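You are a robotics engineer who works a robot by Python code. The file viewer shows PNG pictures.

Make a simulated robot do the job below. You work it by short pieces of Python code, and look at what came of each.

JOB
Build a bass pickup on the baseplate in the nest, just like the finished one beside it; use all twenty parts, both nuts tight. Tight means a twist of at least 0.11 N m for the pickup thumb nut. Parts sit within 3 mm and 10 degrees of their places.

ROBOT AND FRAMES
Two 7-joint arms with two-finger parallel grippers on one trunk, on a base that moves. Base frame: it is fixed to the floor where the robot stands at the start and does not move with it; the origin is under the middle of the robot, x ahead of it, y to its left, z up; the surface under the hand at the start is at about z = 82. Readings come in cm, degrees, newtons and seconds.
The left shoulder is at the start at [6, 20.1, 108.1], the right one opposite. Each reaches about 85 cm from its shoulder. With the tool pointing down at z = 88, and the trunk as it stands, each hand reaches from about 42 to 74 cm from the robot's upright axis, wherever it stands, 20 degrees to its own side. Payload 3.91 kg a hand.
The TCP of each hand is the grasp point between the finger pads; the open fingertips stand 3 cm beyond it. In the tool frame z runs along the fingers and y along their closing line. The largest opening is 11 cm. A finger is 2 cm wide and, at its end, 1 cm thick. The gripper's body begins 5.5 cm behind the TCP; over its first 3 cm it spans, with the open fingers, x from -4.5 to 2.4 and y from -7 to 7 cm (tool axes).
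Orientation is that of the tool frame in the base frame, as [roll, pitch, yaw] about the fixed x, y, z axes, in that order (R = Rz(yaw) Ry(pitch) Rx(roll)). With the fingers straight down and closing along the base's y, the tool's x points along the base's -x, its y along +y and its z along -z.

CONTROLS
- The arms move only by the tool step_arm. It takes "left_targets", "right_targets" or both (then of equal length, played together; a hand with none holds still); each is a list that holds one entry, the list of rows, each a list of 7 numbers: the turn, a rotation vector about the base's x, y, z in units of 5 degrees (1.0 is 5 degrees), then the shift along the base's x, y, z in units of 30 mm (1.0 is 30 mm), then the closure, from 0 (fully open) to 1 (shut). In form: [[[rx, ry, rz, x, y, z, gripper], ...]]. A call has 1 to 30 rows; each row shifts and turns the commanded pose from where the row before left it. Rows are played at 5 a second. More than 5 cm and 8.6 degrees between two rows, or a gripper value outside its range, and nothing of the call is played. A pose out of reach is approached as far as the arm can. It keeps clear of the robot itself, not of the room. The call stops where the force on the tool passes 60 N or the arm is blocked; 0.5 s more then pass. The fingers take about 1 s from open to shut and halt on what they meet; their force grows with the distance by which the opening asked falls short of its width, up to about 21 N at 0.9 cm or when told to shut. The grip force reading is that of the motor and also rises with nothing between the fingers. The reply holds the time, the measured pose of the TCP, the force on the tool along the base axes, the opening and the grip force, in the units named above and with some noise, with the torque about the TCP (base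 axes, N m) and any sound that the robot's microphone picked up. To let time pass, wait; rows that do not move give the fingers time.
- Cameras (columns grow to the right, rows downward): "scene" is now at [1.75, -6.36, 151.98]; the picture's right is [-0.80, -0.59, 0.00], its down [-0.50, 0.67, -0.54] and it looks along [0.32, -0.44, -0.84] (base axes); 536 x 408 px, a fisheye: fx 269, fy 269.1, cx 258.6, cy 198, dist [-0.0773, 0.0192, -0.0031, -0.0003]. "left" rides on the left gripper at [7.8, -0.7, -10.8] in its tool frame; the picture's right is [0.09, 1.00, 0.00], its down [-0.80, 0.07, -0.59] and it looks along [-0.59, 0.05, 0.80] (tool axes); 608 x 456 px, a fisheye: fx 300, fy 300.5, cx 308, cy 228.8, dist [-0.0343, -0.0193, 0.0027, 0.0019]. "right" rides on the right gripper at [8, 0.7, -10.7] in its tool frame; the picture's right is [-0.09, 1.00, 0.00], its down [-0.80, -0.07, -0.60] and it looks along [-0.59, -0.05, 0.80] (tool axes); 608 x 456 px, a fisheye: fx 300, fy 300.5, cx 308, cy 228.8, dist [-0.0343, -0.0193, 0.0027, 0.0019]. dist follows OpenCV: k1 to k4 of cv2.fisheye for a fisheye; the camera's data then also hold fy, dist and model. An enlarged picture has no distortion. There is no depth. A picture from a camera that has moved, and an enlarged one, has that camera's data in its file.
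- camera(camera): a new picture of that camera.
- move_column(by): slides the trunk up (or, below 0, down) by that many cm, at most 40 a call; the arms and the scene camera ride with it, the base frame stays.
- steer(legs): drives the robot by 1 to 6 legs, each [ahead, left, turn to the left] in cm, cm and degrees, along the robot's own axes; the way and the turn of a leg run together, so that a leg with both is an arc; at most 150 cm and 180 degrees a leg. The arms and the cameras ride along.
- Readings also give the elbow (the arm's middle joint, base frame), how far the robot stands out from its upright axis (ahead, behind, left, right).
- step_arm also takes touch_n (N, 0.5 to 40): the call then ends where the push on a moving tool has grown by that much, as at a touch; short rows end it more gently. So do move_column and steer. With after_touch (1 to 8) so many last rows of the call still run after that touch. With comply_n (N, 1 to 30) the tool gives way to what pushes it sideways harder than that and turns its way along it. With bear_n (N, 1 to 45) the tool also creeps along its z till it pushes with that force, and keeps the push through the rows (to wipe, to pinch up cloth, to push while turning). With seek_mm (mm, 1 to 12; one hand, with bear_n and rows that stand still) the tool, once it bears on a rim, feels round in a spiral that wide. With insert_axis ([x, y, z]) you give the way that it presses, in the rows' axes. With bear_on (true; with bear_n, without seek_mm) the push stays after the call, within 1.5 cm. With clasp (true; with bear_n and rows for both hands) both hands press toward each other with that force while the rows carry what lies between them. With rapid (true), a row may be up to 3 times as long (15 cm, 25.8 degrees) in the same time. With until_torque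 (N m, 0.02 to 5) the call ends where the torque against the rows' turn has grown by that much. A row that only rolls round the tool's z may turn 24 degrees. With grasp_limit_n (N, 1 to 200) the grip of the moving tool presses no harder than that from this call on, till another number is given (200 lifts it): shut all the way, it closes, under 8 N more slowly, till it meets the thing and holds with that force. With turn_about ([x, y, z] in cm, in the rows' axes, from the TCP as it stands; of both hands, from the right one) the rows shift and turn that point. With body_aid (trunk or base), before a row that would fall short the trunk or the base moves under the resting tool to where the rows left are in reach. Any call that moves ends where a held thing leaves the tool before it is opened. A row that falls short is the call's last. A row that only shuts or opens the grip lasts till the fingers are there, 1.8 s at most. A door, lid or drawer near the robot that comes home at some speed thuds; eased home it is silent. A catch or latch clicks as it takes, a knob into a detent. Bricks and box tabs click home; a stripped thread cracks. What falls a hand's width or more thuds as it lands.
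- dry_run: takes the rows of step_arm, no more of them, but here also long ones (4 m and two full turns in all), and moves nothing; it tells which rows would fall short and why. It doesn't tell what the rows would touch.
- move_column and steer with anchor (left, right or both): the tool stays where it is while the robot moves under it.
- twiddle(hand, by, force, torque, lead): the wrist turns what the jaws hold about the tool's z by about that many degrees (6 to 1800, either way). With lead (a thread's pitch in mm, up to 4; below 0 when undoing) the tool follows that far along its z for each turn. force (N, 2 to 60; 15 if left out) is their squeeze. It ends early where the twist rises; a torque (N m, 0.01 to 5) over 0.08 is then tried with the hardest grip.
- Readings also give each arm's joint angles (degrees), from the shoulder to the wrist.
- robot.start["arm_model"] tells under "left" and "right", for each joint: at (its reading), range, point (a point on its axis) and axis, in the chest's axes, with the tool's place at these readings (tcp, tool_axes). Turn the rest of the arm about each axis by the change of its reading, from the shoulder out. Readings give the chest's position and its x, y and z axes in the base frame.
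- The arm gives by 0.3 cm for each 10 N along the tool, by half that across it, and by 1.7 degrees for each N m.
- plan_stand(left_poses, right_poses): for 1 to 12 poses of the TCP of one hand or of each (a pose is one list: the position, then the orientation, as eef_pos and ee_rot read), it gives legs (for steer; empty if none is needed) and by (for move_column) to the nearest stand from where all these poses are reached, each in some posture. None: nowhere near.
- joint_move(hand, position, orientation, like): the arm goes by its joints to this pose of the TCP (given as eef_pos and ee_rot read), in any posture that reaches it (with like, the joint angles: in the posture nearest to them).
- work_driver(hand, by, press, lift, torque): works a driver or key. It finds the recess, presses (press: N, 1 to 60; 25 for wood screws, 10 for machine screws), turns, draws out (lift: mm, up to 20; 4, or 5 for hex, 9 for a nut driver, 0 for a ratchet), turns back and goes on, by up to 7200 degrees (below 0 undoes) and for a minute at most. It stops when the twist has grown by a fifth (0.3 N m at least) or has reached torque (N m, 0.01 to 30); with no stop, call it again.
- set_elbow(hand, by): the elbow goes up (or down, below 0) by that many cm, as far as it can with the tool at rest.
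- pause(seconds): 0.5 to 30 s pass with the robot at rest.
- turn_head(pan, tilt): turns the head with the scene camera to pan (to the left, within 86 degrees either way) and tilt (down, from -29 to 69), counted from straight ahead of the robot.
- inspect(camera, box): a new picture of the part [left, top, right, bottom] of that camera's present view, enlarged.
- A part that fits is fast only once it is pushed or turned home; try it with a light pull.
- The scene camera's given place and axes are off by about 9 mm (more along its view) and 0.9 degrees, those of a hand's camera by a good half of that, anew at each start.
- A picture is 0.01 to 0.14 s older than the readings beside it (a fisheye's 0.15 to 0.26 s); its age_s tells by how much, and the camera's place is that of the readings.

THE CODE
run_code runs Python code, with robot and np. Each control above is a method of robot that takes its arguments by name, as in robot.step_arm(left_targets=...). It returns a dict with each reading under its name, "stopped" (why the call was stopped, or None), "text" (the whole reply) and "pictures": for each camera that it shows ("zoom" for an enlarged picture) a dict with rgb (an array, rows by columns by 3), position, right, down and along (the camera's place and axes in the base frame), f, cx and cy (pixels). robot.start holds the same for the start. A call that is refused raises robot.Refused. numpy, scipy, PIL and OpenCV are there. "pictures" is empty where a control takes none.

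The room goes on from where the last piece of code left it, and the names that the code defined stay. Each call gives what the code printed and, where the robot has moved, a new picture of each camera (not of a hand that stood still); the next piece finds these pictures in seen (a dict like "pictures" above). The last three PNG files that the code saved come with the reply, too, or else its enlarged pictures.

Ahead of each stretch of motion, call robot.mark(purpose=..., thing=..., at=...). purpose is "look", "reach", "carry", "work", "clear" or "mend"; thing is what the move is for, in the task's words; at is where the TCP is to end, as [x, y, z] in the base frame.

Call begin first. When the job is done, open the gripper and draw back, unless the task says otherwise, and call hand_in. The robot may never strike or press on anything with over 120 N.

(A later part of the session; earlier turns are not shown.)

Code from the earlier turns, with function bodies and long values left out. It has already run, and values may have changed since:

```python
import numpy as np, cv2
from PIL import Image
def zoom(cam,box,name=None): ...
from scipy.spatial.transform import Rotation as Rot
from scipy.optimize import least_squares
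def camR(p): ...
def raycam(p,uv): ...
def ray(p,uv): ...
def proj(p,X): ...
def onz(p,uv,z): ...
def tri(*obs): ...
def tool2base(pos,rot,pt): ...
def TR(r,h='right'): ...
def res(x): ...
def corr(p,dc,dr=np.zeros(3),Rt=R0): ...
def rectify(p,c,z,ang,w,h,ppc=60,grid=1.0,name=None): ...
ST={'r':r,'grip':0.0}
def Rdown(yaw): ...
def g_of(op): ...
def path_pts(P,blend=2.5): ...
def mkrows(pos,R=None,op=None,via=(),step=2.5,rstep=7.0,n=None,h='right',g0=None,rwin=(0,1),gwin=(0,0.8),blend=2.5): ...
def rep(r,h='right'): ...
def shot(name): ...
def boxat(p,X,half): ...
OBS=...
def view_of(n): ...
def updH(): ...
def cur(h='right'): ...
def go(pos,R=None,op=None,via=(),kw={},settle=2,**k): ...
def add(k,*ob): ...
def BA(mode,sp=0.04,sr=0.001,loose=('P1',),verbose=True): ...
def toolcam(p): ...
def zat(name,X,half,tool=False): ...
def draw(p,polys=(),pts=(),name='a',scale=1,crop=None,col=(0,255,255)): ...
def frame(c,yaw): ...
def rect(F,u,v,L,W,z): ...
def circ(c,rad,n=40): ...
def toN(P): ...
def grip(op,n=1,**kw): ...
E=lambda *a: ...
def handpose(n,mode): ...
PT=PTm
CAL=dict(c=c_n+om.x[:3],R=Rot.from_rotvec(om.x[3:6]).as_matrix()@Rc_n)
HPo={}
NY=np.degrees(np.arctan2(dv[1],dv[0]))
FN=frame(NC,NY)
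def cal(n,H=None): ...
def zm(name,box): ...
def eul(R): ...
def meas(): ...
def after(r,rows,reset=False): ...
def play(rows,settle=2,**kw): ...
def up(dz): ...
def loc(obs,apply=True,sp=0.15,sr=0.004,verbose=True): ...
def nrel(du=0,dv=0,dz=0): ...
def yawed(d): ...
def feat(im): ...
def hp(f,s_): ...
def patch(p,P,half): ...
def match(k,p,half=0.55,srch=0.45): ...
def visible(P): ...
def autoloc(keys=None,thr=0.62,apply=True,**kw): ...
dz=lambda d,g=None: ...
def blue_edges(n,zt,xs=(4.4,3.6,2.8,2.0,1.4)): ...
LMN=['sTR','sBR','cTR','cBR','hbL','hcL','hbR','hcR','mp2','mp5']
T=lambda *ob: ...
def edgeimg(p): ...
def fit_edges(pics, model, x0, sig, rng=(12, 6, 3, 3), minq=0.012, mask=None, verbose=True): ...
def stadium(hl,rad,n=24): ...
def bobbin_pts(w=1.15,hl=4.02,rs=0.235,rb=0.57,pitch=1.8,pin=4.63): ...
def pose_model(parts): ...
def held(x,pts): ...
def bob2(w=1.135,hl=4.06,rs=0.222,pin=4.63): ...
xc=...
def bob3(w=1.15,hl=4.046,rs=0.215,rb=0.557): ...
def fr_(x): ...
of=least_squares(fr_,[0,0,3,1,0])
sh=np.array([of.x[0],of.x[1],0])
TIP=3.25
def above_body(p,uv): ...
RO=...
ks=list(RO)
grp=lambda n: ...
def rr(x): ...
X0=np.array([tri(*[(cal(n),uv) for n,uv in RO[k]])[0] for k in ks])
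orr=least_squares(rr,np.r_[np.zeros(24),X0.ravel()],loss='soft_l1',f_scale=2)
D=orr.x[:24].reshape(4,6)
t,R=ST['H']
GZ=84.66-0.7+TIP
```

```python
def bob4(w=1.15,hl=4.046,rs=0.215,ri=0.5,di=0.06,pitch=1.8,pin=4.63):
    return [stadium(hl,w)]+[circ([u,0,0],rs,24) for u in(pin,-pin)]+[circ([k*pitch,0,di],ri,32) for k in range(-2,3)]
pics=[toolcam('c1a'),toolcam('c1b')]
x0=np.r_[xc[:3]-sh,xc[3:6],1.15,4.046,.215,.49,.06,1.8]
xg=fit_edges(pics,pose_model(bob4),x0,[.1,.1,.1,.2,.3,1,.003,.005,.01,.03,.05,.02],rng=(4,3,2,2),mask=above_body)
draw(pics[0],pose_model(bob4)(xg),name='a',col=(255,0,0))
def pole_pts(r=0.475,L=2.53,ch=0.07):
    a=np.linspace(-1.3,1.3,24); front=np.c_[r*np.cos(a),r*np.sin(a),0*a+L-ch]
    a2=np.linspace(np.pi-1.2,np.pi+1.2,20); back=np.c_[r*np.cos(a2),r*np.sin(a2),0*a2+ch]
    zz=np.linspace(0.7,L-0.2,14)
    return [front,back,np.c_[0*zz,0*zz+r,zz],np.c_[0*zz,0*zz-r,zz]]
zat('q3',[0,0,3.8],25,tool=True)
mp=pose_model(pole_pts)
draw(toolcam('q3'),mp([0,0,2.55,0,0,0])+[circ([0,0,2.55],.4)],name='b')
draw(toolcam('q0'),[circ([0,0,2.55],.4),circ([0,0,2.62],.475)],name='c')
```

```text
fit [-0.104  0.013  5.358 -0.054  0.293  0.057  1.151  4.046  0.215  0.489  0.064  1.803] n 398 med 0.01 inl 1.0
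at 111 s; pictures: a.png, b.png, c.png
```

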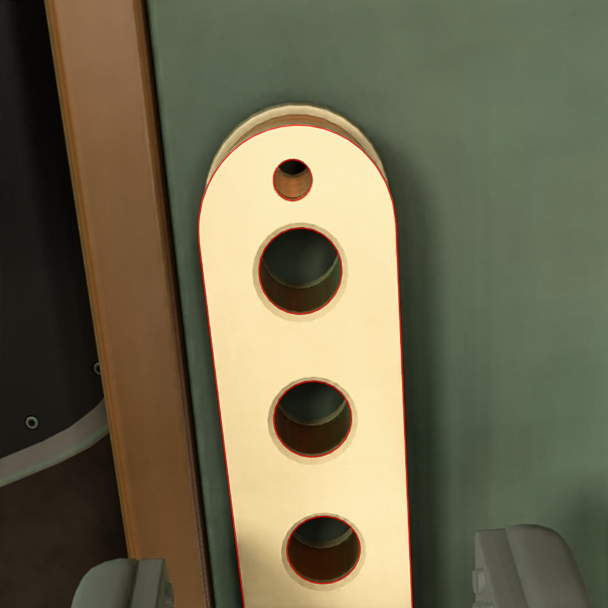

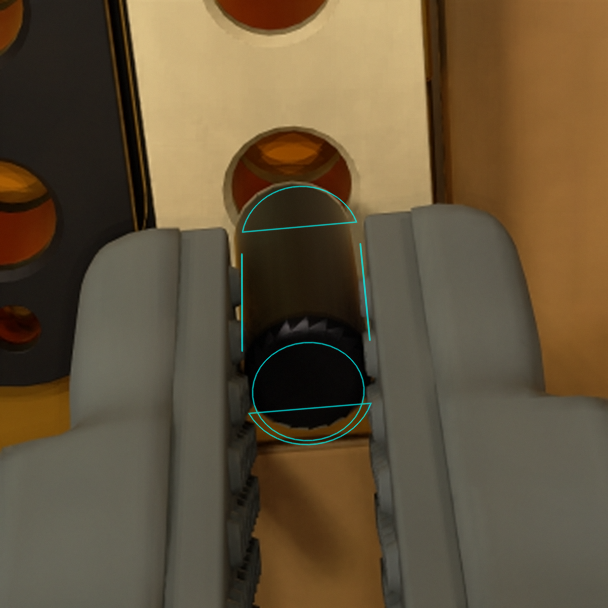

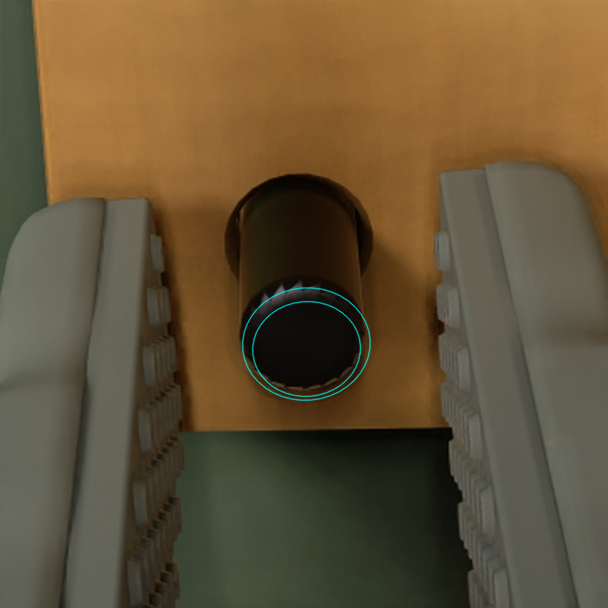

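```python
def occl(p,uv,pole=True,m=4):
    tc=toolcam(p); op=ST['r']['right_opening']/2; ok=above_body(p,uv); hulls=[]
    for sy in(-1,1):
        hulls.append([[x,sy*y,z] for x in(-1,1.03) for y,z in((op,TIP),(op+1.05,TIP),(op+1.5,1.8),(op+1.8,-4),(op,-4))])
    if pole: hulls.append(np.vstack([circ([0.08,0,2.5],.55,16),circ([0.08,0,5.1],.55,16)]))
    for h in hulls:
        Hh=cv2.convexHull(proj(tc,h).astype(np.float32))
        ok&=np.array([cv2.pointPolygonTest(Hh,(float(a),float(b)),True)<-m for a,b in uv])
    return ok
def pole_pts(r=0.457,L=2.4,ch=0.09):
    a=np.linspace(-1.3,1.3,24); front=np.c_[r*np.cos(a),r*np.sin(a),0*a+L-ch]
    a2=np.linspace(np.pi-1.1,np.pi+1.1,20); back=np.c_[(r-0.04)*np.cos(a2),(r-0.04)*np.sin(a2),0*a2+0.02]
    zz=np.linspace(1.2,L-0.2,10)
    return [front,back,np.c_[0*zz,0*zz+r,zz],np.c_[0*zz,0*zz-r,zz]]
mp=pose_model(pole_pts)
xp=fit_edges([toolcam('q3')],mp,[0.06,-0.01,2.65,0,0,0,.457,2.4],[.2,.1,.05,.3,.2,.01,.02,.2],rng=(8,5,3,2))
draw(toolcam('q3'),mp(xp),name='b')
mb4=pose_model(lambda: bob4(1.15,4.046,.215,.489,.064,1.803))
def tool_of(P): t,R=ST['H']; return R.inv().apply(np.array(P)-t)
def fit_bobbin(v,us=(3.4,0,-3.4),show=True,skip=()):
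    names=[]
    for i,u in enumerate(us):
        if proj(cal('now'),FN([u,v,84.95]))[0][1]<270: zat('fb%d'%i,FN([u,v,84.95]),42); names.append('fb%d'%i)
    pics=[toolcam(n) for n in names]
    c=tool_of(FN([0,v,84.92])); Rr=ST['H'][1].inv()*E(180,0,NY); e=eul(Rr)
    parts=bob4(1.15,4.046,.215,.489,.064,1.803); parts=[C for i,C in enumerate(parts) if i-5 not in skip]
    m=pose_model(parts)
    x=fit_edges(pics,m,[*c,*e],[.3,.3,.2,.15,.3,1],rng=(10,6,3,2),mask=occl)
    if show: draw(pics[0],m(x),name='a',col=(255,0,0)); draw(pics[-1],m(x),name='c',col=(255,0,0))
    return x
xB=fit_bobbin(1.2)
def inframe(x,P): return Rot.from_euler('xyz',x[3:6],degrees=True).apply(P)+x[:3]
print('hole',inframe(xB,[-3.606,0,0]),'pole bottom',inframe(xp,[0,0,xp[7]]),'bobbin world',toN(held(xB,[[0,0,0]])))
```

```text
fit [0.054 0.013 2.649 1.766 0.023 0.    0.46  2.49 ] n 63 med 0.45 inl 0.98
fit [ 3.75  -0.077  5.656  0.062  0.04  -0.43 ] n 390 med 0.06 inl 0.99
hole [ 0.144 -0.05   5.659] pole bottom [ 0.055 -0.064  5.138] bobbin world [[-0.005  1.172 84.853]]
at 111 s; pictures: b.png, a.png, c.png
```

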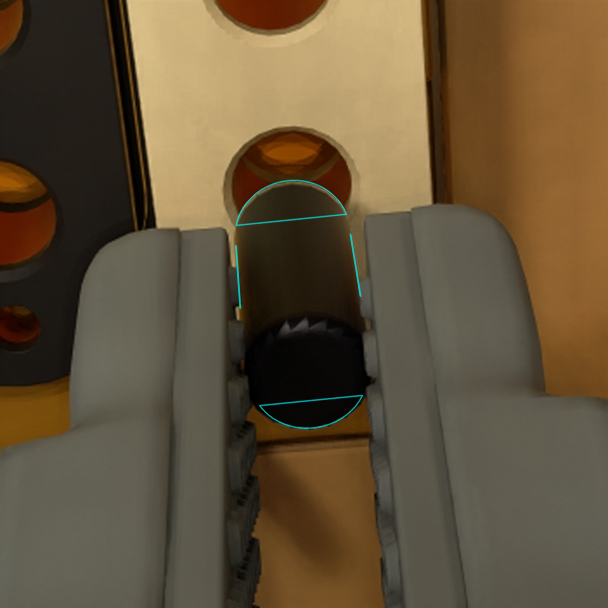

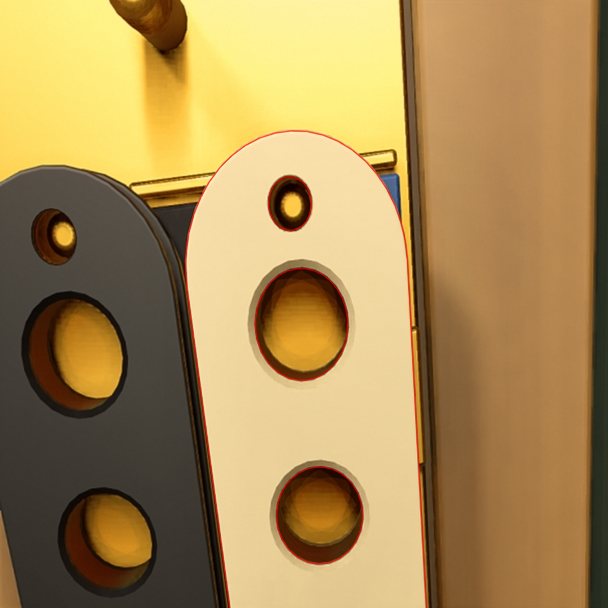

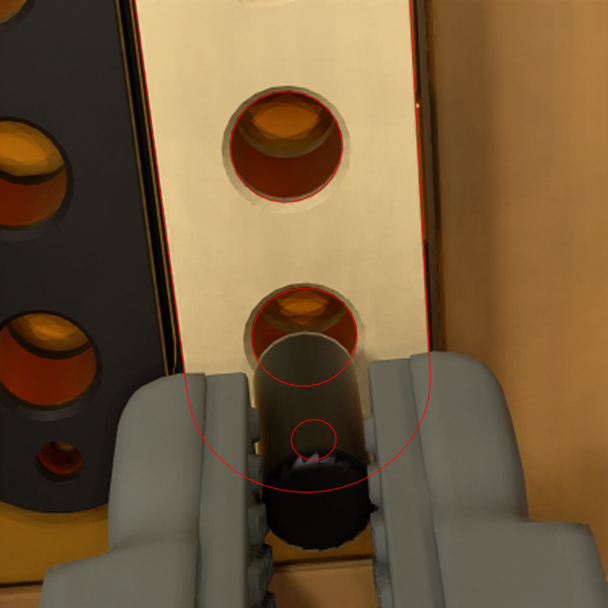

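```python
def trel(dx=0,dy=0,dz_=0):
    t,R=ST['H']; d=R.apply([dx,dy,0]); return t+[d[0],d[1],dz_]
def shiftrow(dx=0,dy=0,dz_=0,g=None):
    d=trel(dx,dy,dz_)-ST['H'][0]; return [0,0,0,*[float(v) for v in d/3],ST['grip'] if g is None else g]
def insert_rows(hole,bot,top,gap_end=0.1):
    e=hole-bot; g=hole[2]-bot[2]; tot=hole[2]-TIP-gap_end
    pre=max(0,g-0.25); rows=[shiftrow(e[0]*.6,e[1]*.6,-pre*.5),shiftrow(e[0]*.4,e[1]*.4,-pre*.5)]
    rest=tot-pre; f=(bot-top)*0.6
    steps=np.array([0.12,0.18,0.2,0.3,0.4,0.4,0.3,0.15]); steps=steps*rest/steps.sum()
    for i,s_ in enumerate(steps): rows.append(shiftrow(f[0]/4*(i>=4),f[1]/4*(i>=4),-s_))
    return rows
rows=insert_rows(inframe(xB,[-3.606,0,0]),inframe(xp,[0,0,xp[7]]),xp[:3])
r=play(rows,settle=3,touch_n=7)
zat('q4',[0,0,3],40,tool=True)
xB=fit_bobbin(1.2,show=False); print('hole',inframe(xB,[-3.606,0,0]))
```

```text
t 113.4 pos [27.47, -58.0, 88.25] rot [-179.5, 0.4, 71.7] F [0.19, -0.4, -0.24] T [0.0, -0.02, -0.03] open 0.83 gf 12.9 stop None []
  H [ 27.412 -58.233  88.202] [179.939   0.033  71.548] meas-H [0.112 0.136 0.079] [-0.163  0.659  0.149] nest [-3.662  1.195 88.202]
fit [ 3.649 -0.069  3.368  0.053 -0.061 -0.441] n 358 med 0.15 inl 0.96
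hole [ 0.043 -0.041  3.364]
at 113 s; pictures: scene, right, 524_zoom.png, 525_zoom.png, 526_zoom.png
```

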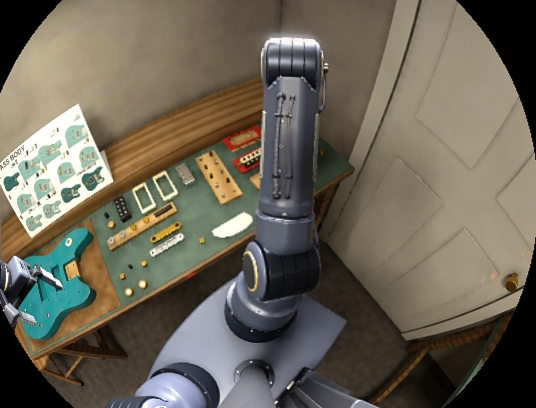

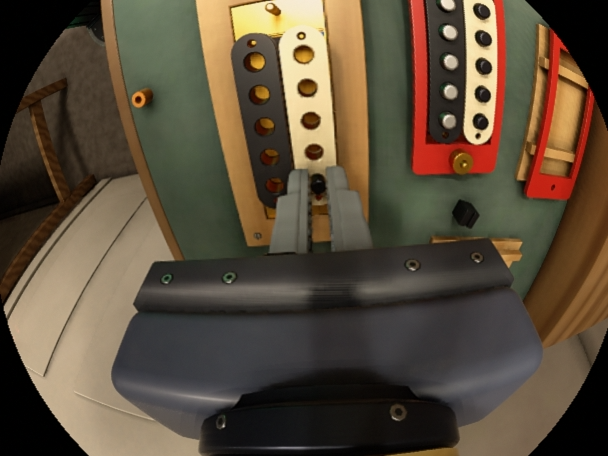

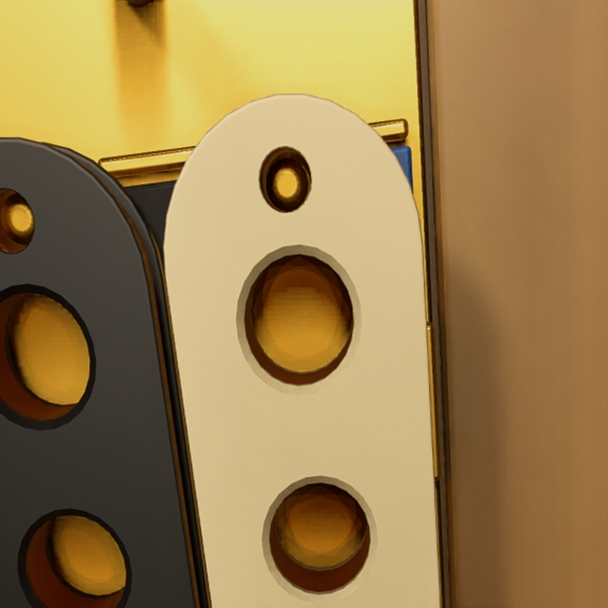

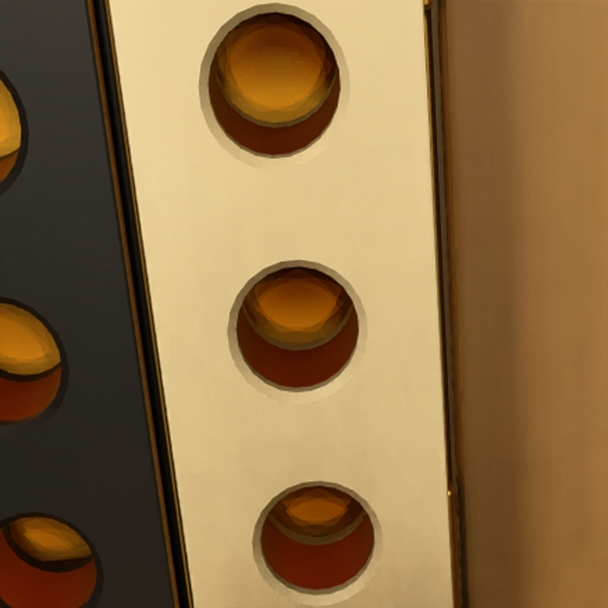

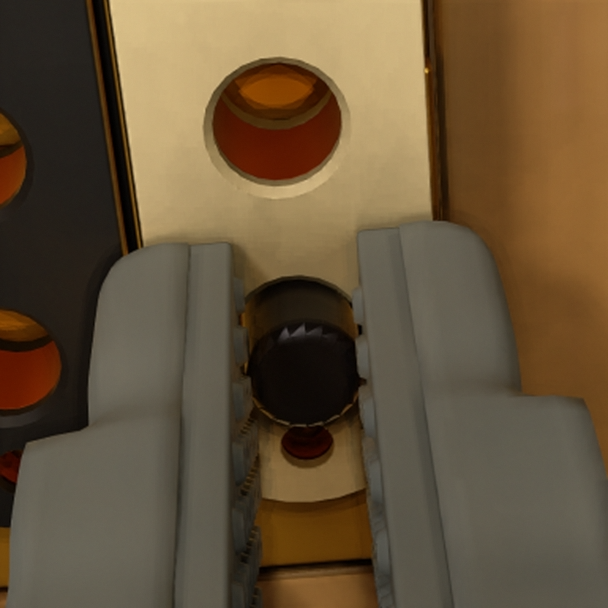

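```python
def seat(xB,k,show='b'):
    zat('st',[0,0,3],25,tool=True); tc=toolcam('st'); h=inframe(xB,[k*1.803,0,0])
    m=lambda x:[C+[h[0],h[1]+x[1],h[2]-x[0]] for C in pole_pts(.46,2.49)[1:2]]
    best=fit_edges([tc],m,[0.53,0],[.5,.03],rng=(14,6,3,2),verbose=False)
    draw(tc,m(best)+[circ(h,.553)],name=show); print('stands out',best); return best[0]
robot.mark(purpose='clear',thing='black pole piece 1',at=up(2).tolist())
r=grip(1.45,settle=2)
xB=fit_bobbin(1.2,show=False); seat(xB,-2)
```

```text
t 114.4 pos [27.56, -58.2, 88.37] rot [-179.5, 0.3, 71.7] F [0.12, -0.12, -0.09] T [0.01, 0.02, 0.0] open 1.44 gf 0.1 stop None []
  H [ 27.412 -58.233  88.202] [179.939   0.033  71.548] meas-H [0.112 0.017 0.135] [-0.126  0.639  0.182] nest [-3.662  1.195 88.202]
fit [ 3.692 -0.045  3.396  0.083 -0.091 -0.156] n 366 med 0.41 inl 0.96
stands out [ 0.498 -0.023]
at 114 s; pictures: scene, right, b.png
```

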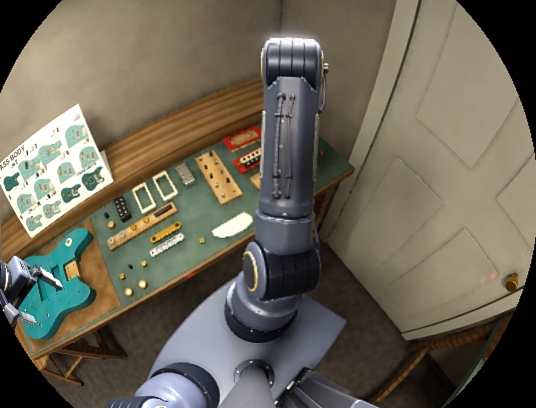

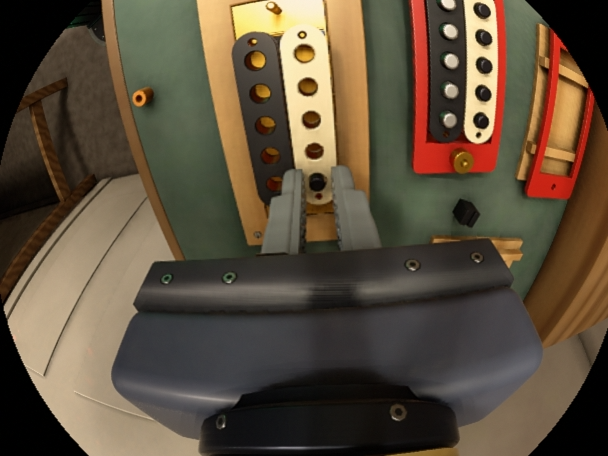

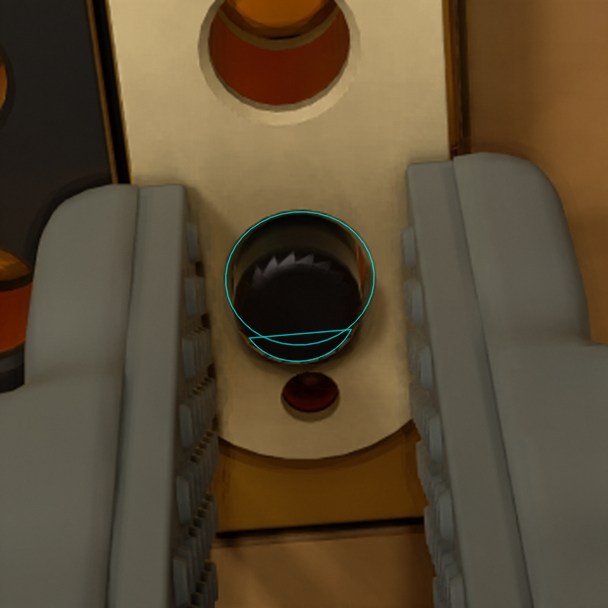

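```python
ST['H']=(ST['H'][0],Rot.from_rotvec(np.radians([-0.17,0.6,0.1]))*ST['H'][1])
def pole_top_fit(z0=2.6,name='pk',show=None):
    zat(name,[0,0,3],30,tool=True); tc=toolcam(name)
    def m(x):
        zz=np.linspace(0.5,1.3,8); a=np.linspace(np.pi-1.3,np.pi+1.3,24)
        P=[np.c_[.42*np.cos(a),.42*np.sin(a),0*a+0.02],np.c_[0*zz,0*zz+.46,zz],np.c_[0*zz,0*zz-.46,zz]]
        return [C+[x[0],x[1],z0] for C in P]
    x=fit_edges([tc],m,[0,0],[.3,.3],rng=(22,10,5,3))
    if show: draw(tc,m(x),name=show)
    return x
ROFF=np.zeros(3)
def reach_pole(k,thing):
    P=PT[k]+ROFF; robot.mark(purpose='reach',thing=thing,at=[P[0],P[1],GZ])
    go([P[0],P[1],GZ],NY,op=2.0,via=[up(2.4),[P[0],P[1],90.0]],step=2.3,gwin=(0.2,0.7),blend=1.3)
    return pole_top_fit(show='a')
def carry_pole(kk,v,thing):
    robot.mark(purpose='carry',thing=thing,at=FN([kk*1.8,v,88.2]).tolist())
    go(FN([kk*1.8,v,90.45]),NY,via=[up(4.7),FN([kk*1.8+0.5,v,92.0])],step=2.3,blend=1.5)
    xB=fit_bobbin(v,skip=[j for j in range(-2,kk)])
    zat('q3',[0,0,3.8],25,tool=True)
    xp=fit_edges([toolcam('q3')],mp,[ST['px'],0,2.62,0,0,0,.46,2.49],[.2,.1,.04,2,2,.01,.003,.01],rng=(12,6,3,2))
    draw(toolcam('q3'),mp(xp),name='b')
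    h=inframe(xB,[kk*1.803,0,0]); b=inframe(xp,[0,0,2.49]); print('hole',h,'bottom',b,'top',xp[:3])
    return xB,xp,h,b
x=reach_pole('p2','black pole piece 2')
```

```text
t 117.7 pos [39.24, -41.39, 87.41] rot [-180.0, -0.1, 71.7] F [-0.03, -0.02, -0.24] T [0.0, -0.01, -0.02] open 2.12 gf 0.0 stop None []
  H [ 39.204 -41.422  87.21 ] [180.      0.     71.785] meas-H [0.021 0.046 0.121] [ 0.009  0.002 -0.066] nest [15.992  7.142 87.21 ]
fit [-0.093 -0.015] n 40 med 0.38 inl 0.92
at 118 s; pictures: scene, right, a.png
```

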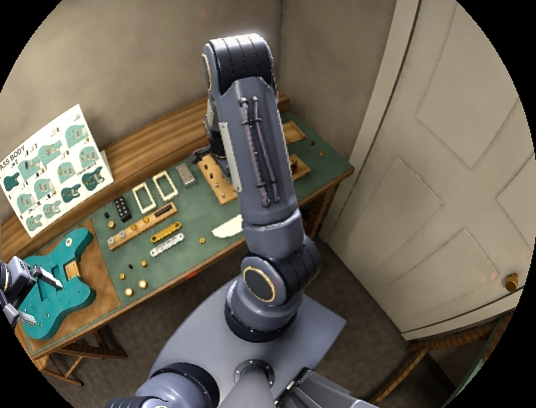

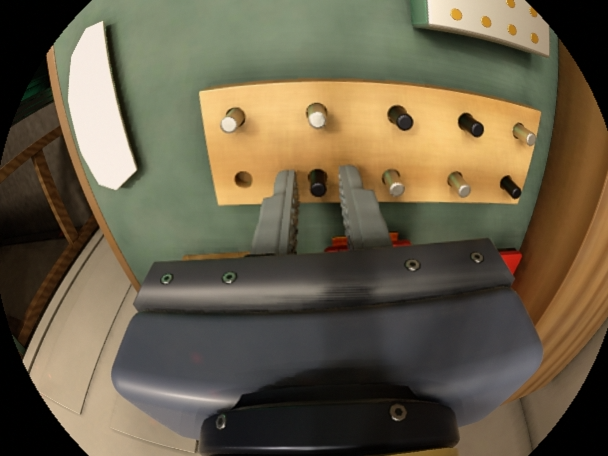

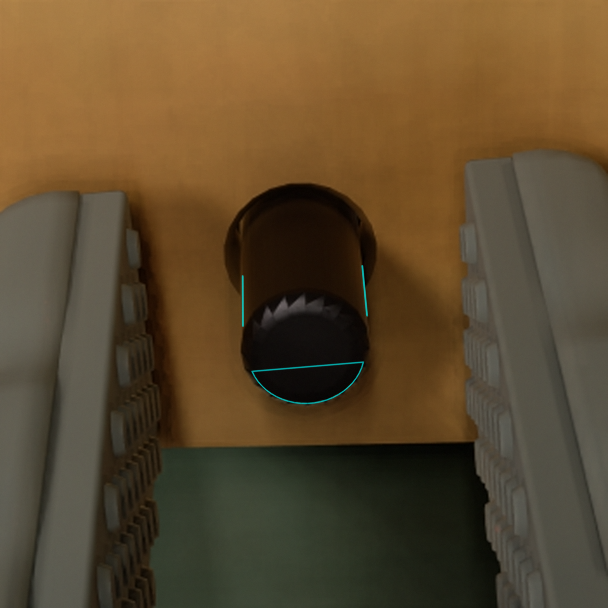

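```python
LEFT=['p%d'%i for i in range(10) if i!=0]
def rack_z(k):
    H=autoloc([j for j in LEFT if j!=k]+['rkA','rkB'],apply=False,verbose=False,thr=0.6)
    if H is None: return 2.62
    q=H[1].inv().apply(PT[k]-H[0]); print('pole by marks',q,'H',H[0]-ST['H'][0]); return q[2]
def carry_pole(kk,v,thing):
    robot.mark(purpose='carry',thing=thing,at=FN([kk*1.8,v,88.2]).tolist())
    go(FN([kk*1.8,v,90.45]),NY,via=[up(4.7),FN([kk*1.8+0.5,v,92.0])],step=2.3,blend=1.5)
    return measure_pole(kk,v)
def measure_pole(kk,v):
    xB=fit_bobbin(v,skip=[j for j in range(-2,kk)])
    zat('q3',[0,0,3.8],25,tool=True)
    xp=fit_edges([toolcam('q3')],mp,[ST['px'],0,ST['pz'],0,0,0,.46,2.49],[.2,.1,.01,2,2,.01,.003,.003],rng=(12,6,3,2))
    draw(toolcam('q3'),mp(xp),name='b')
    h=inframe(xB,[kk*1.803,0,0]); b=inframe(xp,[0,0,2.49]); print('hole',h,'bottom',b,'top',xp[:3])
    return xB,xp,h,b
ST['pz']=rack_z('p2'); ST['px']=x[0]-(ST['pz']-2.6)*0.55; LEFT.remove('p2')
r=grip(0,settle=1,grasp_limit_n=10)
xB,xp,h,b=carry_pole(-1,1.18,'black pole piece 2')
```

```text
p1:0.67 p3:0.74 p4:0.84 p5:0.93 p6:0.60 p7:0.92 p8:0.79 p9:0.56 rkA:0.69 rkB:0.97
pole by marks [-0.105  0.     2.657] H [0.01  0.089 0.11 ]
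t 119.1 pos [39.26, -41.39, 87.42] rot [-179.8, 0.0, 71.7] F [0.01, -0.23, 0.37] T [0.0, -0.01, -0.01] open 0.84 gf 13.5 stop None []
  H [ 39.204 -41.422  87.21 ] [180.      0.     71.785] meas-H [0.037 0.037 0.204] [ 0.065  0.24  -0.111] nest [15.992  7.142 87.21 ]
t 122.2 pos [28.23, -56.27, 90.6] rot [-179.7, -0.1, 71.7] F [-0.05, -0.38, 0.1] T [-0.01, -0.01, 0.0] open 0.84 gf 13.6 stop None []
  H [ 27.98  -56.459  90.45 ] [180.      0.     71.785] meas-H [0.223 0.147 0.073] [ 0.153  0.231 -0.079] nest [-1.8   1.18 90.45]
fit [ 1.684 -0.04   5.658  0.004 -0.371 -0.255] n 322 med 0.19 inl 0.97
fit [-0.095 -0.002  2.657 -0.242  0.361  0.     0.462  2.49 ] n 59 med 0.15 inl 0.97
hole [-0.119 -0.032  5.646] bottom [-0.079  0.008  5.147] top [-0.095 -0.002  2.657]
at 122 s; pictures: scene, right, a.png, c.png, b.png
```

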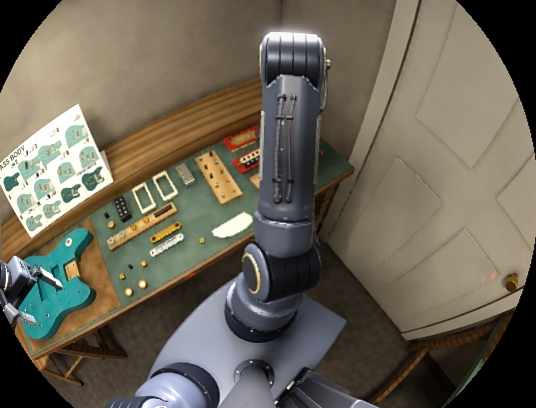

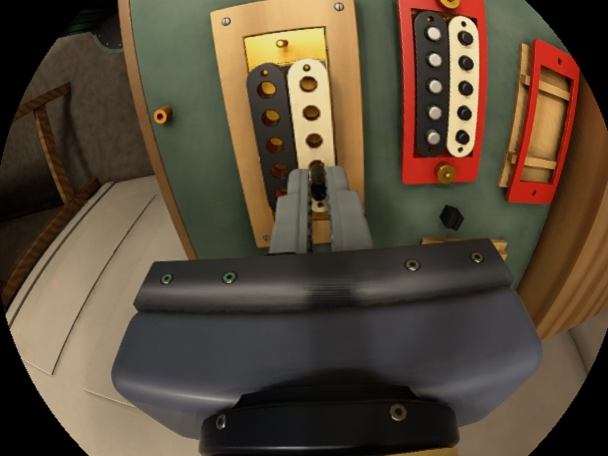

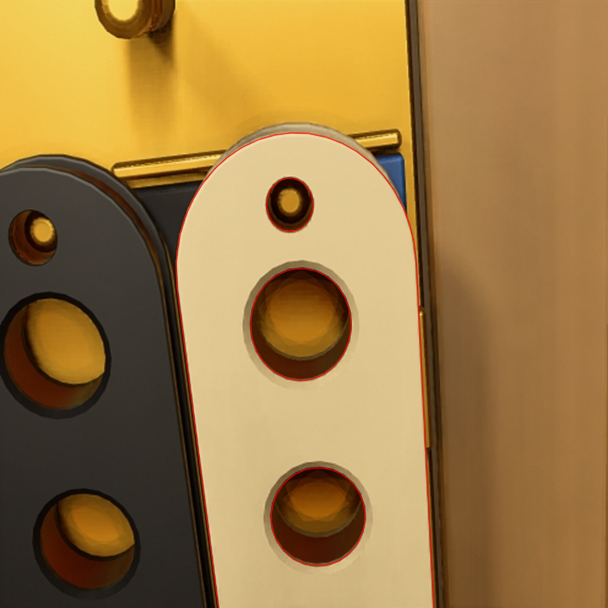

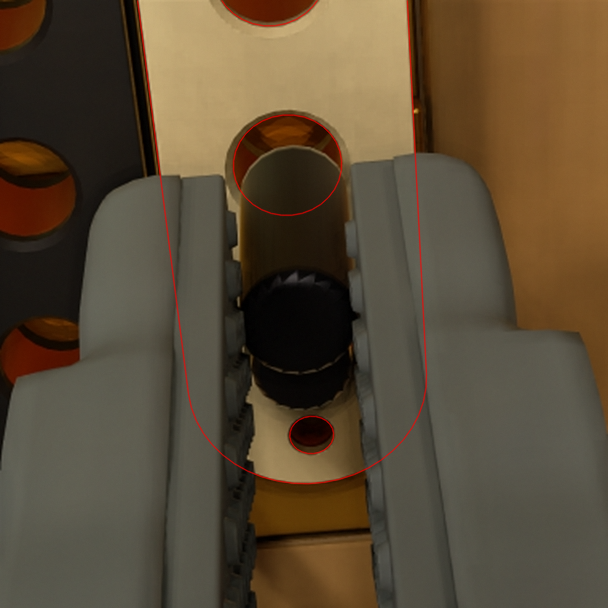

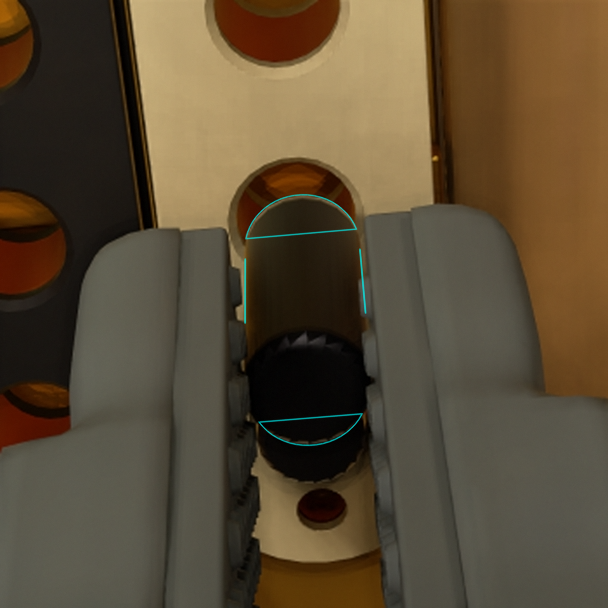

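```python
import os
MOS=[]
_draw=draw
def draw(p,polys=(),pts=(),name='a',**k):
    im=_draw(p,polys,pts,name=None,**k)
    if name: MOS.append(im)
    return im
def mosaic(n=4,size=400,idx=None):
    L=[MOS[i] for i in idx] if idx else MOS[-n:]
    Image.fromarray(np.hstack([cv2.resize(m,(size,size),interpolation=cv2.INTER_AREA) for m in L])).save('m.png'); MOS.clear()
def put_pole(kk,v,thing,h,b,top):
    r=play(insert_rows(h,b,top),settle=2,touch_n=7)
    if r['stopped']: zat('q4',[0,0,3],40,tool=True); draw(toolcam('q4')); return False
    robot.mark(purpose='clear',thing=thing,at=up(2).tolist())
    grip(1.45,settle=2)
    xB=fit_bobbin(v,show=False,skip=[j for j in range(-2,kk+1)]); return 0.35<seat(xB,kk)<0.68
def take_pole(k,x):
    ST['pz']=rack_z(k); ST['px']=x[0]-(ST['pz']-2.6)*0.55; LEFT.remove(k)
    grip(0,settle=1,grasp_limit_n=10)
ok=put_pole(-1,1.18,'black pole piece 2',h,b,xp[:3])
if ok:
    x=reach_pole('p5','black pole piece 3')
    if abs(x[0])<0.35 and abs(x[1])<0.13:
        take_pole('p5',x); xB,xp,h,b=carry_pole(0,1.2,'black pole piece 3')
mosaic(idx=[0,1,-2,-1] if len(MOS)>3 else None)
```

```text
t 124.8 pos [28.03, -56.33, 88.21] rot [-179.8, -0.1, 71.7] F [0.19, -0.25, -0.07] T [0.01, 0.04, -0.02] open 0.84 gf 12.7 stop None []
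  H [ 27.937 -56.478  88.154] [180.      0.     71.785] meas-H [0.097 0.113 0.017] [ 0.134  0.141 -0.128] nest [-1.831  1.146 88.154]
t 126.0 pos [28.05, -56.3, 88.22] rot [179.9, 0.2, 71.7] F [0.22, 0.09, -0.26] T [-0.01, 0.0, 0.0] open 1.42 gf 0.1 stop None []
  H [ 27.937 -56.478  88.154] [180.      0.     71.785] meas-H [0.106 0.157 0.117] [-0.213 -0.064 -0.103] nest [-1.831  1.146 88.154]
fit [ 1.748 -0.021  3.382 -0.003 -0.037 -0.379] n 277 med 0.31 inl 0.99
stands out [0.536 0.017]
t 129.7 pos [44.98, -39.3, 87.35] rot [179.9, -0.1, 71.7] F [0.39, -0.03, -0.25] T [0.01, -0.01, 0.03] open 1.95 gf 0.0 stop None []
  H [ 44.907 -39.454  87.21 ] [180.      0.     71.785] meas-H [0.079 0.093 0.148] [ 0.014 -0.134 -0.084] nest [19.644 11.943 87.21 ]
fit [-0.082 -0.034] n 39 med 0.5 inl 0.92
p1:0.72 p3:0.83 p7:0.70 p9:0.52 rkA:0.66 rkB:0.64
pole by marks [-0.073  0.01   2.691] H [-0.016  0.072  0.143]
t 131.3 pos [45.06, -39.35, 87.25] rot [-179.8, -0.2, 71.7] F [-0.16, 0.2, -0.08] T [0.0, 0.01, 0.03] open 0.86 gf 9.8 stop None []
  H [ 44.907 -39.454  87.21 ] [180.      0.     71.785] meas-H [0.212 0.09  0.067] [ 0.165  0.092 -0.107] nest [19.644 11.943 87.21 ]
t 134.8 pos [28.57, -54.56, 90.49] rot [-179.9, -0.1, 71.6] F [-0.28, 0.12, -0.48] T [0.02, -0.02, 0.0] open 0.86 gf 9.7 stop None []
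  H [ 28.561 -54.756  90.45 ] [180.      0.     71.785] meas-H [-0.023  0.16   0.082] [ 0.105  0.075 -0.213] nest [ 0.    1.2  90.45]
fit [-0.122 -0.026  5.675 -0.009 -0.215 -0.382] n 247 med 0.15 inl 0.98
fit [-0.199  0.011  2.69   1.49  -0.246  0.     0.463  2.49 ] n 62 med 0.36 inl 0.98
hole [-0.122 -0.026  5.675] bottom [-0.209 -0.054  5.18 ] top [-0.199  0.011  2.69 ]
at 135 s; pictures: scene, right, m.png
```

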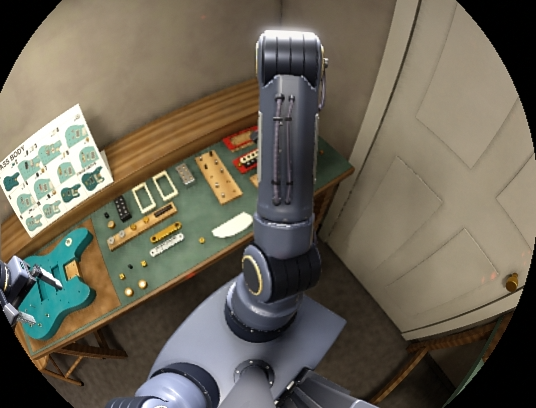

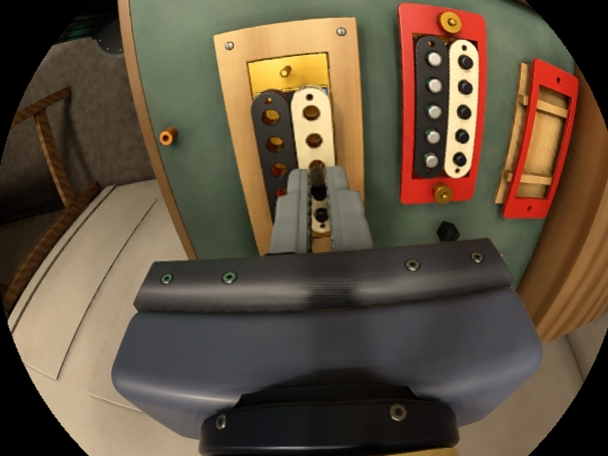

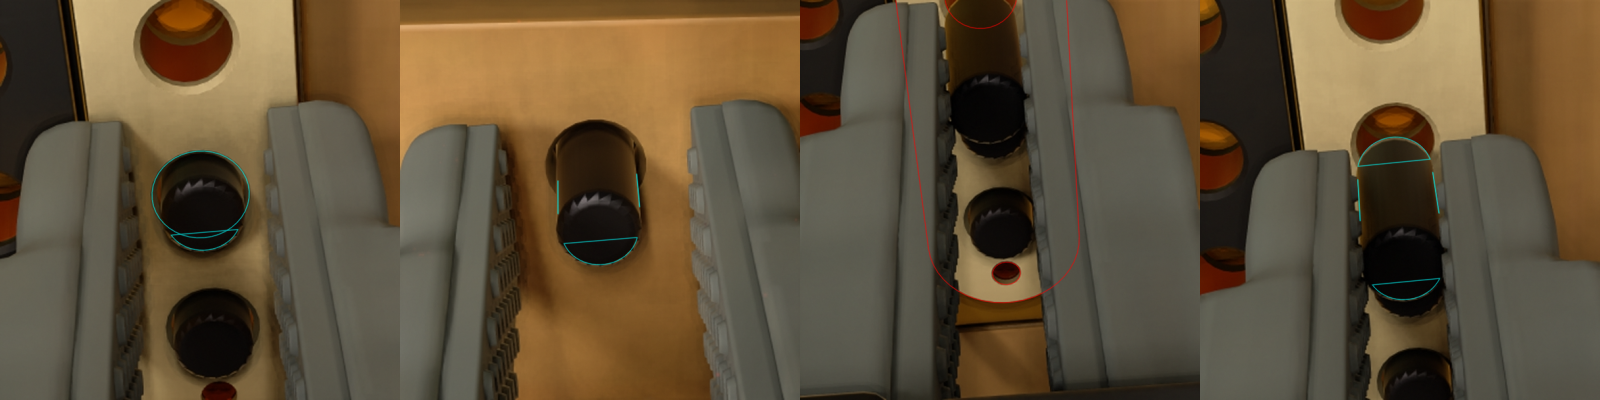

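```python
ROFF=np.array([-0.03,-0.08,0])
def cycle(kk,v,thing,nk,nkk,nv,nthing):
    global xB,xp,h,b
    ok=put_pole(kk,v,thing,h,b,xp[:3])
    if ok and nk:
        x=reach_pole(nk,nthing)
        if abs(x[0])<0.35 and abs(x[1])<0.13:
            take_pole(nk,x); xB,xp,h,b=carry_pole(nkk,nv,nthing)
    mosaic(idx=[0,1,2,-1] if len(MOS)>3 else None)
cycle(0,1.2,'black pole piece 3','p7',1,1.2,'black pole piece 4')
```

```text
t 137.4 pos [28.64, -54.53, 88.27] rot [-179.7, -0.1, 71.8] F [0.07, 0.47, 0.05] T [-0.01, -0.01, 0.04] open 0.86 gf 9.7 stop None []
  H [ 28.576 -54.675  88.125] [180.      0.     71.785] meas-H [0.102 0.012 0.119] [ 0.123  0.188 -0.016] nest [ 0.081  1.189 88.125]
t 138.6 pos [28.58, -54.47, 88.21] rot [179.8, 0.1, 71.7] F [0.1, -0.05, -0.07] T [0.0, 0.0, -0.01] open 1.46 gf 0.0 stop None []
  H [ 28.576 -54.675  88.125] [180.      0.     71.785] meas-H [0.016 0.162 0.134] [-0.147 -0.161 -0.047] nest [ 0.081  1.189 88.125]
fit [-0.135 -0.011  3.372  0.005 -0.006 -0.328] n 206 med 0.26 inl 0.99
stands out [ 0.496 -0.019]
t 142.8 pos [49.06, -41.1, 87.35] rot [179.9, 0.2, 72.0] F [-0.12, 0.01, -0.31] T [0.0, 0.01, 0.0] open 2.14 gf 0.2 stop None []
  H [ 49.044 -41.269  87.21 ] [180.      0.     71.785] meas-H [0.044 0.136 0.101] [-0.239 -0.031  0.175] nest [19.213 16.441 87.21 ]
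fit [-0.009 -0.056] n 40 med 0.54 inl 0.9
p1:0.61 p3:0.84 p9:0.37 rkA:0.68 rkB:0.52
pole by marks [0.079 0.071 2.586] H [-0.069  0.031  0.038]
t 144.2 pos [49.1, -41.11, 87.4] rot [-180.0, 0.2, 72.0] F [-0.2, 0.21, 0.04] T [0.0, 0.03, -0.03] open 0.83 gf 12.9 stop None []
  H [ 49.044 -41.269  87.21 ] [180.      0.     71.785] meas-H [0.038 0.175 0.153] [-0.18   0.074  0.173] nest [19.213 16.441 87.21 ]
t 148.0 pos [29.17, -52.89, 90.57] rot [179.9, 0.2, 72.0] F [-0.39, 0.54, -0.22] T [0.01, 0.03, 0.01] open 0.83 gf 12.0 stop None []
  H [ 29.124 -53.046  90.45 ] [180.      0.     71.785] meas-H [0.007 0.112 0.134] [-0.231  0.04   0.215] nest [ 1.8   1.2  90.45]
fit [-1.906 -0.04   5.711 -0.019 -0.081 -0.014] n 158 med 0.09 inl 0.99
fit [-0.005  0.002  2.585  0.546  0.286  0.     0.461  2.49 ] n 63 med 0.38 inl 0.95
hole [-0.103 -0.041  5.713] bottom [ 0.007 -0.022  5.075] top [-0.005  0.002  2.585]
at 148 s; pictures: scene, right, m.png
```

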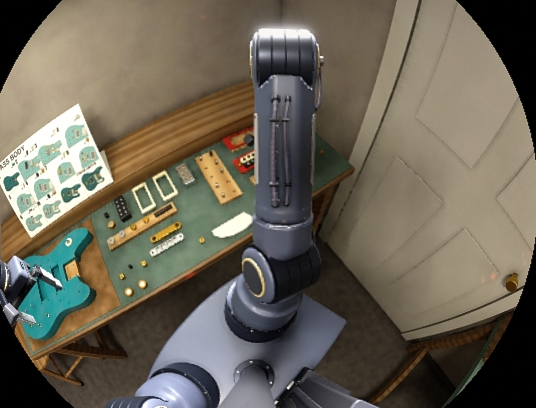

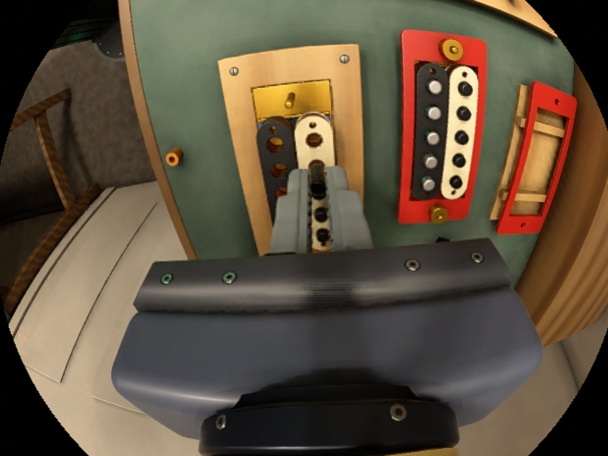

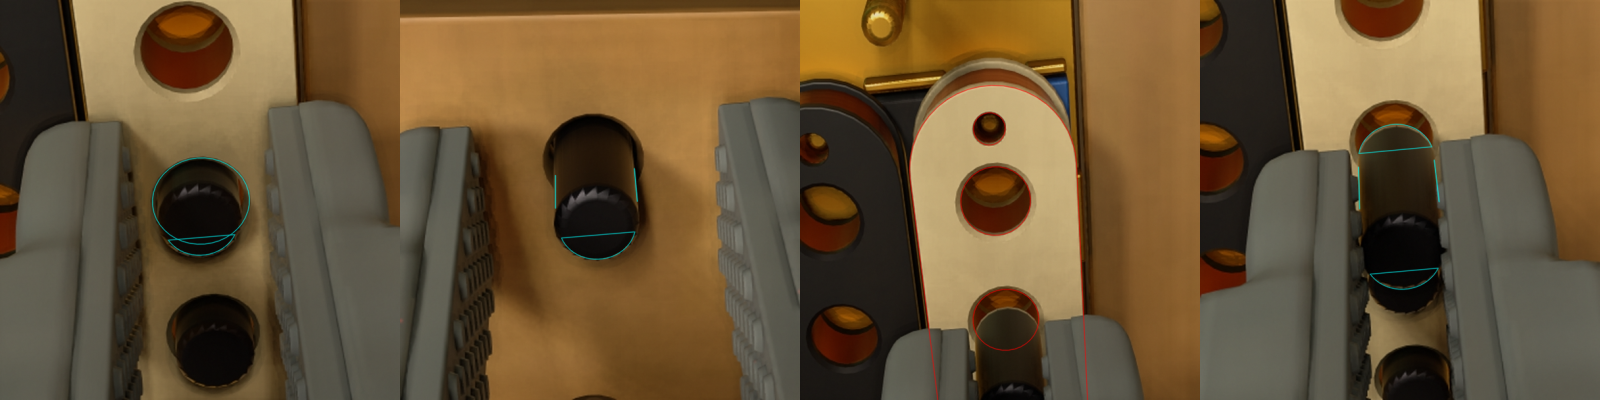

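```python
def take_pole(k,x):
    z=rack_z(k); ST['pz']=2.67+np.clip((z-2.67)*0.3,-0.05,0.05); ST['px']=x[0]-(ST['pz']-2.6)*0.55; LEFT.remove(k)
    grip(0,settle=1,grasp_limit_n=10)
ST['pz']=2.65; ST['px']=-0.04; xB,xp,h,b=measure_pole(1,1.2); MOS.clear()
cycle(1,1.2,'black pole piece 4','p8',2,1.19,'black pole piece 5')
```

```text
fit [-1.906 -0.04   5.711 -0.021 -0.083 -0.01 ] n 158 med 0.12 inl 0.99
fit [-0.045  0.001  2.65   0.496  0.602 -0.     0.461  2.49 ] n 63 med 0.43 inl 0.97
hole [-0.103 -0.041  5.714] bottom [-0.019 -0.021  5.14 ] top [-0.045  0.001  2.65 ]
t 150.5 pos [29.13, -52.95, 88.15] rot [-180.0, 0.2, 72.0] F [0.04, -0.18, -0.27] T [0.01, 0.01, 0.01] open 0.83 gf 12.9 stop None []
  H [ 29.071 -53.1    88.086] [180.      0.     71.785] meas-H [0.087 0.15  0.063] [-0.173  0.103  0.219] nest [ 1.732  1.167 88.086]
t 151.7 pos [29.16, -52.93, 88.17] rot [-180.0, 0.2, 72.0] F [0.03, 0.07, 0.0] T [0.0, 0.0, -0.03] open 1.45 gf 0.1 stop None []
  H [ 29.071 -53.1    88.086] [180.      0.     71.785] meas-H [0.116 0.169 0.077] [-0.152  0.134  0.218] nest [ 1.732  1.167 88.086]
fit [-1.842 -0.03   3.357  0.005 -0.044  0.014] n 87 med 0.11 inl 0.99
stands out [0.45  0.003]
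t 155.2 pos [51.76, -46.56, 87.35] rot [-179.9, 0.1, 72.0] F [0.69, 0.2, -0.35] T [0.01, 0.01, 0.01] open 1.94 gf 0.0 stop None []
  H [ 51.701 -46.697  87.21 ] [180.      0.     71.785] meas-H [0.03  0.141 0.081] [-0.067  0.182  0.185] nest [14.888 20.661 87.21 ]
fit [-0.035 -0.065] n 40 med 0.9 inl 0.78
p1:0.41 p3:0.85 p4:0.85 p6:0.52 p9:0.36 rkA:0.67 rkB:0.41
pole by marks [-0.019  0.051  2.682] H [-0.01   0.102  0.135]
t 156.8 pos [51.78, -46.52, 87.35] rot [179.9, -0.1, 72.0] F [0.03, -0.09, -0.06] T [-0.01, 0.0, 0.04] open 0.83 gf 14.5 stop None []
  H [ 51.701 -46.697  87.21 ] [180.      0.     71.785] meas-H [0.072 0.206 0.121] [ 0.039 -0.116  0.149] nest [14.888 20.661 87.21 ]
t 160.3 pos [29.71, -51.31, 90.58] rot [179.9, -0.2, 72.0] F [0.07, 0.1, -0.46] T [0.03, -0.01, -0.01] open 0.83 gf 14.0 stop None []
  H [ 29.677 -51.333  90.45 ] [180.      0.     71.785] meas-H [ 0.054 -0.003  0.132] [ 0.071 -0.151  0.186] nest [ 3.6   1.19 90.45]
fit [-3.627 -0.058  5.613  0.002  0.009  0.077] n 63 med 0.08 inl 0.98
fit [-0.085 -0.001  2.674  0.891  0.434  0.     0.46   2.49 ] n 64 med 0.46 inl 1.0
hole [-0.021 -0.053  5.613] bottom [-0.066 -0.04   5.163] top [-0.085 -0.001  2.674]
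at 160 s; pictures: scene, right, m.png
```

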